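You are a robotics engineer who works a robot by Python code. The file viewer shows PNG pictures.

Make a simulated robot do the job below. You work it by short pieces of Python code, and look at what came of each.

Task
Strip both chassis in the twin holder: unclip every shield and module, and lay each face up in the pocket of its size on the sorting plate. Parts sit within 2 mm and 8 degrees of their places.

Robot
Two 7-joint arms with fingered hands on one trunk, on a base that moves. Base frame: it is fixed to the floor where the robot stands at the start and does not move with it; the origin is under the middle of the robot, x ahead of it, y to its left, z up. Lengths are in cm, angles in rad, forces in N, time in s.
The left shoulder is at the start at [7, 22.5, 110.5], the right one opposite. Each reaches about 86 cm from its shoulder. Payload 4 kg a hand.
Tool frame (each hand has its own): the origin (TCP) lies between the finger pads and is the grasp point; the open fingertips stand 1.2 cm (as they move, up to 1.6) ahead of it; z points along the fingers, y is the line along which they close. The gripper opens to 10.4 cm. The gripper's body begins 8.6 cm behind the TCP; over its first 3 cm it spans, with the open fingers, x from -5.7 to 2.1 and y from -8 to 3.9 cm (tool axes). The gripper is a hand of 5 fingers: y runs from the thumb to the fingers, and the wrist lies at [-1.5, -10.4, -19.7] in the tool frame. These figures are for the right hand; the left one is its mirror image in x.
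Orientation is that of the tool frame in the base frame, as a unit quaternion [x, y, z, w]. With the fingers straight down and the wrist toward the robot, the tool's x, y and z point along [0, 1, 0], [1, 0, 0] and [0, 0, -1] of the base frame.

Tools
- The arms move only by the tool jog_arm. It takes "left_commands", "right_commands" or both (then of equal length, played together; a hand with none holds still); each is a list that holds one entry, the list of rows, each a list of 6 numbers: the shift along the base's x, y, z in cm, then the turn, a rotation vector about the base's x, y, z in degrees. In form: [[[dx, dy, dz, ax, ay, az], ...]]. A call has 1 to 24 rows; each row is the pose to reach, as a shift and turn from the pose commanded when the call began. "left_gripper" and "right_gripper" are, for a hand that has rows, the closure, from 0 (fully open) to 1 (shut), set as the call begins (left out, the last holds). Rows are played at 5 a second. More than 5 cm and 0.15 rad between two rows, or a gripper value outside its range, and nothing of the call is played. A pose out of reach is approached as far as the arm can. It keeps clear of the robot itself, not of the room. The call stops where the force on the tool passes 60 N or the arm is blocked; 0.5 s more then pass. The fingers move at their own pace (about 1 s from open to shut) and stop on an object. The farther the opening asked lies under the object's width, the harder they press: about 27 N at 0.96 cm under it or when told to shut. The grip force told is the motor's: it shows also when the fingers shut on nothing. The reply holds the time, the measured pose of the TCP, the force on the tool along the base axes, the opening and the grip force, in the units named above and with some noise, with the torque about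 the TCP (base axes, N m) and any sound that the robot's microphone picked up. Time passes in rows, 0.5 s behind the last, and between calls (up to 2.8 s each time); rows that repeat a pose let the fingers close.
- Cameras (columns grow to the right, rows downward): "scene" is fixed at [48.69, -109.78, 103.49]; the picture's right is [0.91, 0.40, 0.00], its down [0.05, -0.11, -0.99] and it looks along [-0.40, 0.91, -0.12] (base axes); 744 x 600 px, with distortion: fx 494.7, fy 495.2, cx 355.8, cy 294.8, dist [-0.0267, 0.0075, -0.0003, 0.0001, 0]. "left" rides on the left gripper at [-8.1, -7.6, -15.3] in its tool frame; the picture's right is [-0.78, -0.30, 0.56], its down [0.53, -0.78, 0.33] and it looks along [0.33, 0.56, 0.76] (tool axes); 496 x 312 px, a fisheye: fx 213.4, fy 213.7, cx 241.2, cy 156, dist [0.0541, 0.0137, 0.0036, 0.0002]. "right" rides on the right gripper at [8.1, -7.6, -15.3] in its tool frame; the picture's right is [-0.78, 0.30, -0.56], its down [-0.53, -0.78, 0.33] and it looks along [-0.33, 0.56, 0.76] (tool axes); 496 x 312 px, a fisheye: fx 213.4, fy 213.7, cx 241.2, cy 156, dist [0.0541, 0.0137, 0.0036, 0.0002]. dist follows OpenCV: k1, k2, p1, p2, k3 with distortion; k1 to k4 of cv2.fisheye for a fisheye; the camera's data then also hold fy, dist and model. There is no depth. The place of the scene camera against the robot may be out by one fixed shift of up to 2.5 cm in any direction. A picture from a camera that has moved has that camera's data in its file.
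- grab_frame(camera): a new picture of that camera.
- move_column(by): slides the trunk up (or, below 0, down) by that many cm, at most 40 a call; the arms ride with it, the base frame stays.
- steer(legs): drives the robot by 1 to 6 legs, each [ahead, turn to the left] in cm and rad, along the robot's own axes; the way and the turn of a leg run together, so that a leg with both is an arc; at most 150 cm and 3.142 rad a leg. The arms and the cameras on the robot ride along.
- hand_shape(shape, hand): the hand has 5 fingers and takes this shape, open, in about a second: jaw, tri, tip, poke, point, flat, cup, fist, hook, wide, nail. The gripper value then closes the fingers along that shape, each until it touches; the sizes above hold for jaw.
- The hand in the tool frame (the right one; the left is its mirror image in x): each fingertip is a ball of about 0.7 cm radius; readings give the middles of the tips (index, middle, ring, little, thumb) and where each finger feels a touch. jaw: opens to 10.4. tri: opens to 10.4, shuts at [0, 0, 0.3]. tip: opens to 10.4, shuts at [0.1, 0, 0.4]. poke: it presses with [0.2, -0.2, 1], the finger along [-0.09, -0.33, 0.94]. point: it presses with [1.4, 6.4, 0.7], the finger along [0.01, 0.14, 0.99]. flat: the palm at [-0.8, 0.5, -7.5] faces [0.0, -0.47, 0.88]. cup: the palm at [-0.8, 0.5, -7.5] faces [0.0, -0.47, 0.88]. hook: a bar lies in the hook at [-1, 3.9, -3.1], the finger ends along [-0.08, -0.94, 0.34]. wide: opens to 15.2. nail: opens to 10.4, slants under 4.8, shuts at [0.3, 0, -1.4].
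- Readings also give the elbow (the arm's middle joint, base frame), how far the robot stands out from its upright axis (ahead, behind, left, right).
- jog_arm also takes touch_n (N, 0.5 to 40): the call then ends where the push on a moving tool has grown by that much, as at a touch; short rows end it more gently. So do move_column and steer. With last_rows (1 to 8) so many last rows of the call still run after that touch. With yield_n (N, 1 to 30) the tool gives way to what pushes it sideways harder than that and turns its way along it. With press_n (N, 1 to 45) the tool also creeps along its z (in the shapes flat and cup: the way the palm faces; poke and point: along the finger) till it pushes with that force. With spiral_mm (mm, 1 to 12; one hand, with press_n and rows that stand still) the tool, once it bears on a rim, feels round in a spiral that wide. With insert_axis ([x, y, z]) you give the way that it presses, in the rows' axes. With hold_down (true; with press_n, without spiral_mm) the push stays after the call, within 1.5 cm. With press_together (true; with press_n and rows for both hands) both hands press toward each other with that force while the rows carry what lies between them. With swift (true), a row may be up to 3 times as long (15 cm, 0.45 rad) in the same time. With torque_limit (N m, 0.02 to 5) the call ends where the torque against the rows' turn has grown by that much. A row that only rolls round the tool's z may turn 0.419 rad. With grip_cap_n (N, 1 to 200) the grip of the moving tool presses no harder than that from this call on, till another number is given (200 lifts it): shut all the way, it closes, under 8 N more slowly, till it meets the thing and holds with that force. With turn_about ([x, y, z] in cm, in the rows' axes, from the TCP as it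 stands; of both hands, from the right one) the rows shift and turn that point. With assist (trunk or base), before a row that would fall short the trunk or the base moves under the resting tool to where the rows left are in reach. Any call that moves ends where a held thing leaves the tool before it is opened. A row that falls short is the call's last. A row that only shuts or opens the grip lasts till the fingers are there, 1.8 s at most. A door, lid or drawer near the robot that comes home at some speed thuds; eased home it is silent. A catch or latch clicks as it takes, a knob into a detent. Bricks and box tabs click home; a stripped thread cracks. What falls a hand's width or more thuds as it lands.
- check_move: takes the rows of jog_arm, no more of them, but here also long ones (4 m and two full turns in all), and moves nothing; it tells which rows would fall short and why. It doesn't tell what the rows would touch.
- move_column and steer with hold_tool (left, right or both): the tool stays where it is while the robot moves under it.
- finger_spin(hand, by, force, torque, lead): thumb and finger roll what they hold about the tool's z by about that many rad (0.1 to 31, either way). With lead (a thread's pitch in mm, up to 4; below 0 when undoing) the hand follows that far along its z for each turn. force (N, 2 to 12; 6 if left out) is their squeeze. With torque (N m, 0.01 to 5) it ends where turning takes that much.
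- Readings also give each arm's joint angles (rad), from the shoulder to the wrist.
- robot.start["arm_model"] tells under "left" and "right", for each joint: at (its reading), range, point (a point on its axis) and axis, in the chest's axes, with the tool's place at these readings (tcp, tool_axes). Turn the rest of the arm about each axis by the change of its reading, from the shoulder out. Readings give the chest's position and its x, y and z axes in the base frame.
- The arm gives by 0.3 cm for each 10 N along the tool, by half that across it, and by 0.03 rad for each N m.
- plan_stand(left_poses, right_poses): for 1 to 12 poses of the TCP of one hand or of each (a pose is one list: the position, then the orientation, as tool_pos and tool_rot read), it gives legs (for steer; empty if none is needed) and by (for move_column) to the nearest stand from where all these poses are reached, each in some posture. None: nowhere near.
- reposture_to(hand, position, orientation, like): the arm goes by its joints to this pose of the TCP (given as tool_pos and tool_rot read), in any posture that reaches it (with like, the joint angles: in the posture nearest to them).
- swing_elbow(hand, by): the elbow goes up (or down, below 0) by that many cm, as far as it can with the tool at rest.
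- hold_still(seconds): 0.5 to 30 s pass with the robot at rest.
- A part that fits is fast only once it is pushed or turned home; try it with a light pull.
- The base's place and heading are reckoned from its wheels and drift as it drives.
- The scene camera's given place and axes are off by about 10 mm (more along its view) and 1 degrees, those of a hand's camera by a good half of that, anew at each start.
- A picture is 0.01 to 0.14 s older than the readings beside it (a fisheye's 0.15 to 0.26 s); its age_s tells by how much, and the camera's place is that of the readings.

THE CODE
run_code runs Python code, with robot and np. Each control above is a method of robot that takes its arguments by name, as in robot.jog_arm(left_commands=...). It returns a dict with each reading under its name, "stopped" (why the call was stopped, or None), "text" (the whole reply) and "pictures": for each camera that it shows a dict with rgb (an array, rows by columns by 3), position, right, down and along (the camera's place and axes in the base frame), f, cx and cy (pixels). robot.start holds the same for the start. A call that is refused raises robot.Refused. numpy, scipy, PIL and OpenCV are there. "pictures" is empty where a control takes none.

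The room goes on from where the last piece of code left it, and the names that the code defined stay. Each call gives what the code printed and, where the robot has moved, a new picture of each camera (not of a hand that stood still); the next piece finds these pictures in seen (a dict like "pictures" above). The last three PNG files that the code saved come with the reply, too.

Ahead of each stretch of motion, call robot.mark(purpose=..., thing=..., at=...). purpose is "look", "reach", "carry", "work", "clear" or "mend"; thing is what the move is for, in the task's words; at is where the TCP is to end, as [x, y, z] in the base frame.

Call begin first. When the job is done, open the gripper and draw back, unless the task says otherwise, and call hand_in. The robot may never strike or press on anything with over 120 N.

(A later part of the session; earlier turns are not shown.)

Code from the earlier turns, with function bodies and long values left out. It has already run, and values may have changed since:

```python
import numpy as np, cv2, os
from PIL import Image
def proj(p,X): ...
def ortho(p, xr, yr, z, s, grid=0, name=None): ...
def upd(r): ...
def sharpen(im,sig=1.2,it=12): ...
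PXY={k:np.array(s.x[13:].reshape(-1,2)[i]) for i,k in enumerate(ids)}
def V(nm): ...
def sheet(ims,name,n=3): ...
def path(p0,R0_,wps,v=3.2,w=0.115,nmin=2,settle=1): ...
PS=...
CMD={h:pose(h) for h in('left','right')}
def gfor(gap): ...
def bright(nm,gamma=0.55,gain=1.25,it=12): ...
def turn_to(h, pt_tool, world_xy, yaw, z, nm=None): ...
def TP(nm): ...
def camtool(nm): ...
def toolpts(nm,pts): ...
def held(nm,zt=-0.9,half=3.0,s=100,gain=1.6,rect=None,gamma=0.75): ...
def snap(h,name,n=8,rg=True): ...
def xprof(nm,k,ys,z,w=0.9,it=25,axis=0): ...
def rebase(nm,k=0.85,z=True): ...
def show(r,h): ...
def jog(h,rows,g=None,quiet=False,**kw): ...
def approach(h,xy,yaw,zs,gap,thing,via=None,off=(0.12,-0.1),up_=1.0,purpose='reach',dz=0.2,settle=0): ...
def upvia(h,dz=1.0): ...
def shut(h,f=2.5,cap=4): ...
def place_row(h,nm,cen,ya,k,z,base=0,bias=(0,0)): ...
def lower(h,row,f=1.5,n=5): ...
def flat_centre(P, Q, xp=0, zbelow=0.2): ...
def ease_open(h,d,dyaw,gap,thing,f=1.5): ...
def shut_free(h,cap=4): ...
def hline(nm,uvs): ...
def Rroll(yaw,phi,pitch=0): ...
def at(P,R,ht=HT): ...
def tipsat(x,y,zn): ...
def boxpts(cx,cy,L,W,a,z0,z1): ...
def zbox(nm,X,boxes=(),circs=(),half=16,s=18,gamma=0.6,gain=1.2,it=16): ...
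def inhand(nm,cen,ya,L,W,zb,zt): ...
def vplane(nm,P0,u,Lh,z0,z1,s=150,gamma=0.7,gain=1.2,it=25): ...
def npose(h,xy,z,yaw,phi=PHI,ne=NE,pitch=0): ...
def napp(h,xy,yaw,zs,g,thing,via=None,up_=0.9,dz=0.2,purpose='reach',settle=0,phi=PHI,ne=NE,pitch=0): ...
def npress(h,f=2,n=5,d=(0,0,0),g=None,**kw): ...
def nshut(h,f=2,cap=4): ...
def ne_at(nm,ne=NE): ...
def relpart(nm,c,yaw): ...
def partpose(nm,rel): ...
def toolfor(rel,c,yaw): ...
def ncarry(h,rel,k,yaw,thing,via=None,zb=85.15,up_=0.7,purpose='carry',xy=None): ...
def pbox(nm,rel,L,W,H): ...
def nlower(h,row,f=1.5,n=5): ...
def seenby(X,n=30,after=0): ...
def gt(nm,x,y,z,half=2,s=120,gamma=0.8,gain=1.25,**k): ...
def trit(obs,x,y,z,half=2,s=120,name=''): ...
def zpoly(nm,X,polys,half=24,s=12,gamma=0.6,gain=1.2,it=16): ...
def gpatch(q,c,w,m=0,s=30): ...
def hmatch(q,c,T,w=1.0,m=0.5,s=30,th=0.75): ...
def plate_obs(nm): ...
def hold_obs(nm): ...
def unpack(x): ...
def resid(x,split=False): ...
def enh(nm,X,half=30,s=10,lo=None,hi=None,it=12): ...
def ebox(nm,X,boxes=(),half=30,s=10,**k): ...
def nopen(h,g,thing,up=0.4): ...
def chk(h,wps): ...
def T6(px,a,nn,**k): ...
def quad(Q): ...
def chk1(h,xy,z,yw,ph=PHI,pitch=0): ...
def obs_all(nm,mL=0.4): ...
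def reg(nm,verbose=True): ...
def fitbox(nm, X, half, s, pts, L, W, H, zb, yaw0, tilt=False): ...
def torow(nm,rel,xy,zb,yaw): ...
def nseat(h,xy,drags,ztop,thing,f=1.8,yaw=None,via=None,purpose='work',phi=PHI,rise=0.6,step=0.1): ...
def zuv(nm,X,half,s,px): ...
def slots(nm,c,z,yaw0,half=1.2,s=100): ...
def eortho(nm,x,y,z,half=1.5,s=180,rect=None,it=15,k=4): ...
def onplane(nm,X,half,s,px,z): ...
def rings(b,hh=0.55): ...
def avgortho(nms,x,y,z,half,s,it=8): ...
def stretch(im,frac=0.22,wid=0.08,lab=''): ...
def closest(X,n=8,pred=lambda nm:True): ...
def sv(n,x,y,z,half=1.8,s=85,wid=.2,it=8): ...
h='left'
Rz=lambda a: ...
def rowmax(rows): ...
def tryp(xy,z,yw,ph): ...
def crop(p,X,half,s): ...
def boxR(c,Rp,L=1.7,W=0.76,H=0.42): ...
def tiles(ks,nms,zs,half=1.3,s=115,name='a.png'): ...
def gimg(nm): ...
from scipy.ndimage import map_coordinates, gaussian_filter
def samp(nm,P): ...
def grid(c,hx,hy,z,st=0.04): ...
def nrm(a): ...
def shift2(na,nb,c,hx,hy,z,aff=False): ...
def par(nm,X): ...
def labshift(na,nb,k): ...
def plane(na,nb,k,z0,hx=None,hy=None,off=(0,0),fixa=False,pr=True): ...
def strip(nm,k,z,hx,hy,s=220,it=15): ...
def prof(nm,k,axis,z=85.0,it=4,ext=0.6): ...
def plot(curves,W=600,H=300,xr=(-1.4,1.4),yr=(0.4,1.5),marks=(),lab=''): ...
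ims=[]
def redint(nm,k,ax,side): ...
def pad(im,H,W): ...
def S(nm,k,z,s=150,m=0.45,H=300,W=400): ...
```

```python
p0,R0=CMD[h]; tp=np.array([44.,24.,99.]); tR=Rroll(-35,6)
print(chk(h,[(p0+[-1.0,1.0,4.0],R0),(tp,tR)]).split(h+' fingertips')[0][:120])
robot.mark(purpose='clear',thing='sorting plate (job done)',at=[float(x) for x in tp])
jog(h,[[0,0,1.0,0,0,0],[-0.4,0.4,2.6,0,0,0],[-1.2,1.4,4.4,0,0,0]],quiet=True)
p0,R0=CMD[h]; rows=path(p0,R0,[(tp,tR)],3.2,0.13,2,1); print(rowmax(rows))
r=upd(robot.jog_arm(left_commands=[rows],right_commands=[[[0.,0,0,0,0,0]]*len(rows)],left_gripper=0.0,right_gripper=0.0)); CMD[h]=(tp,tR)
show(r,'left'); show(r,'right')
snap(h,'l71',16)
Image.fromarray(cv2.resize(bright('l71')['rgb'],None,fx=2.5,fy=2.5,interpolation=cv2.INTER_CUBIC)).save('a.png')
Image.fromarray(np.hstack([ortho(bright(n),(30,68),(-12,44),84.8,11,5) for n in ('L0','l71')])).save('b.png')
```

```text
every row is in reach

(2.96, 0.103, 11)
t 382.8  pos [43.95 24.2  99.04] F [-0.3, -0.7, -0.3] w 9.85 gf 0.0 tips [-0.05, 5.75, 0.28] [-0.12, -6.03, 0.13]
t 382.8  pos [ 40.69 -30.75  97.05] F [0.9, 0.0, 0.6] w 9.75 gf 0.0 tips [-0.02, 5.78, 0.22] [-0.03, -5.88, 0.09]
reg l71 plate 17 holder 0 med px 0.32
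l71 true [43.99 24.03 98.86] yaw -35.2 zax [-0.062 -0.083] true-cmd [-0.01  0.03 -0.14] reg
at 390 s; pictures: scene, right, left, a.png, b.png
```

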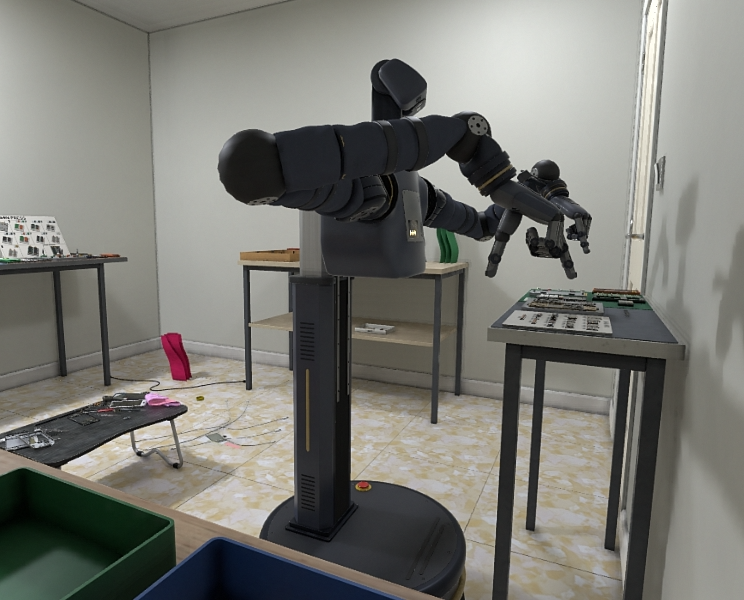

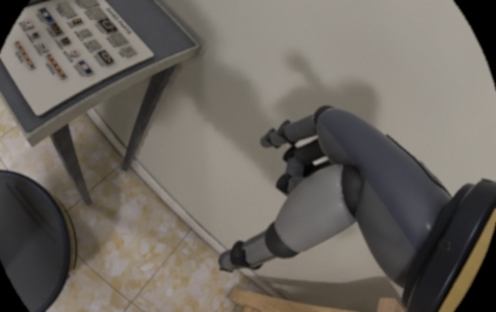

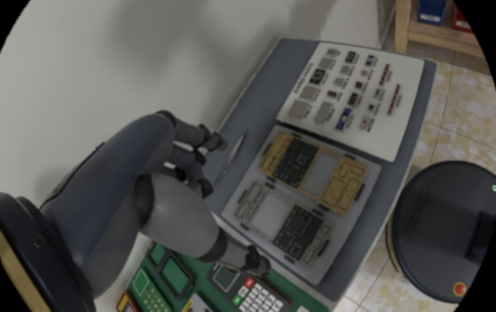

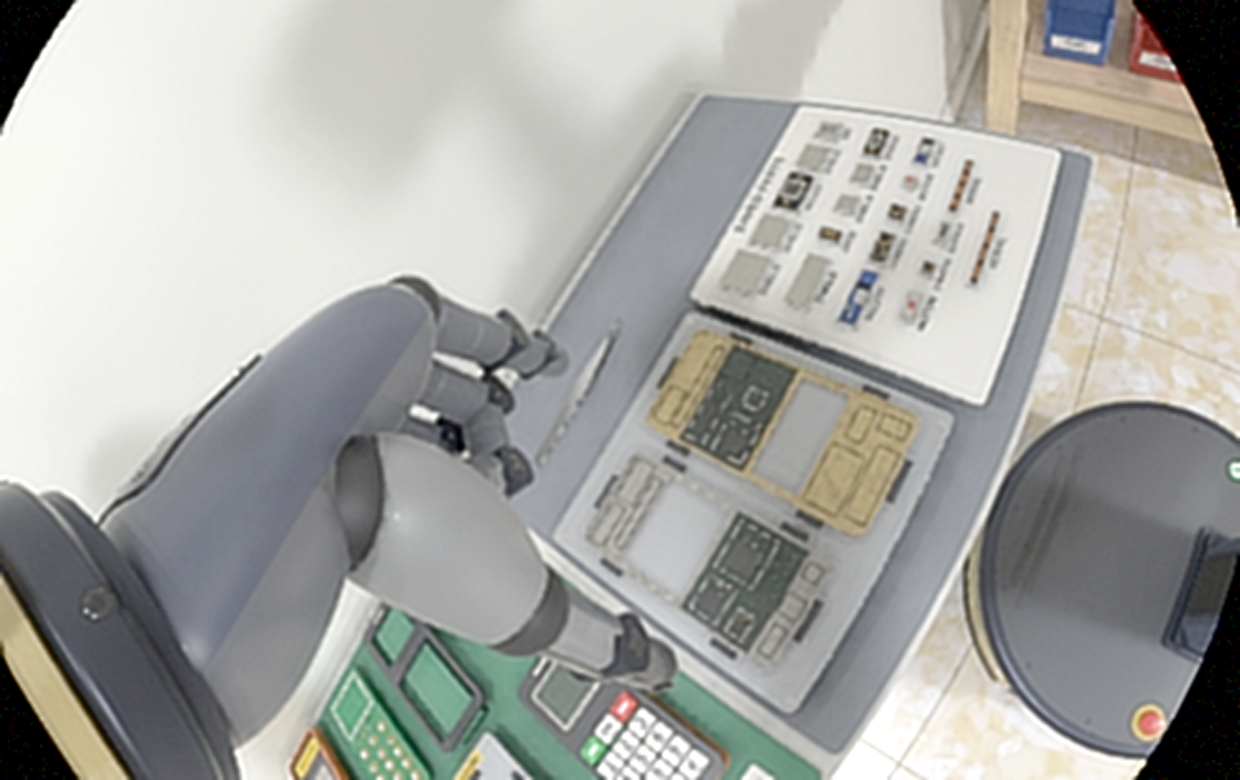

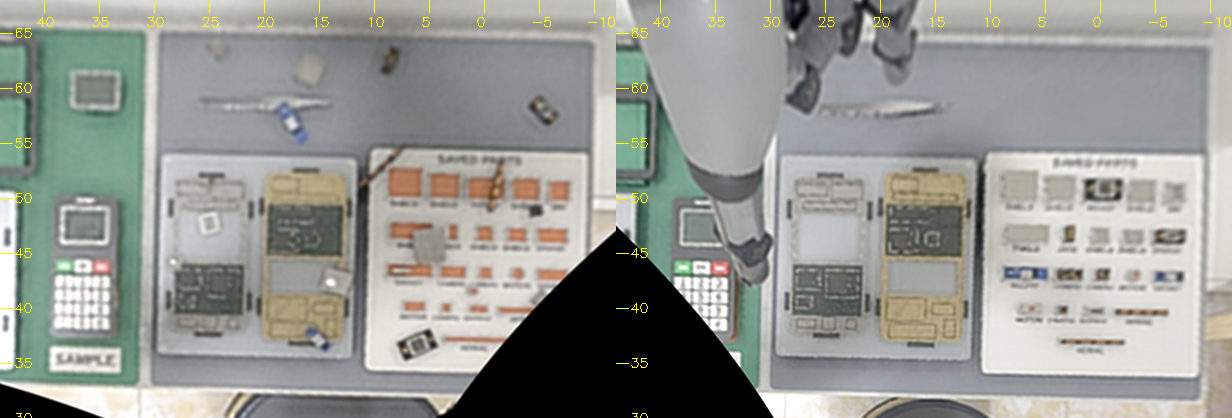

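Request:
hand_in()

```text
Handed in.
```

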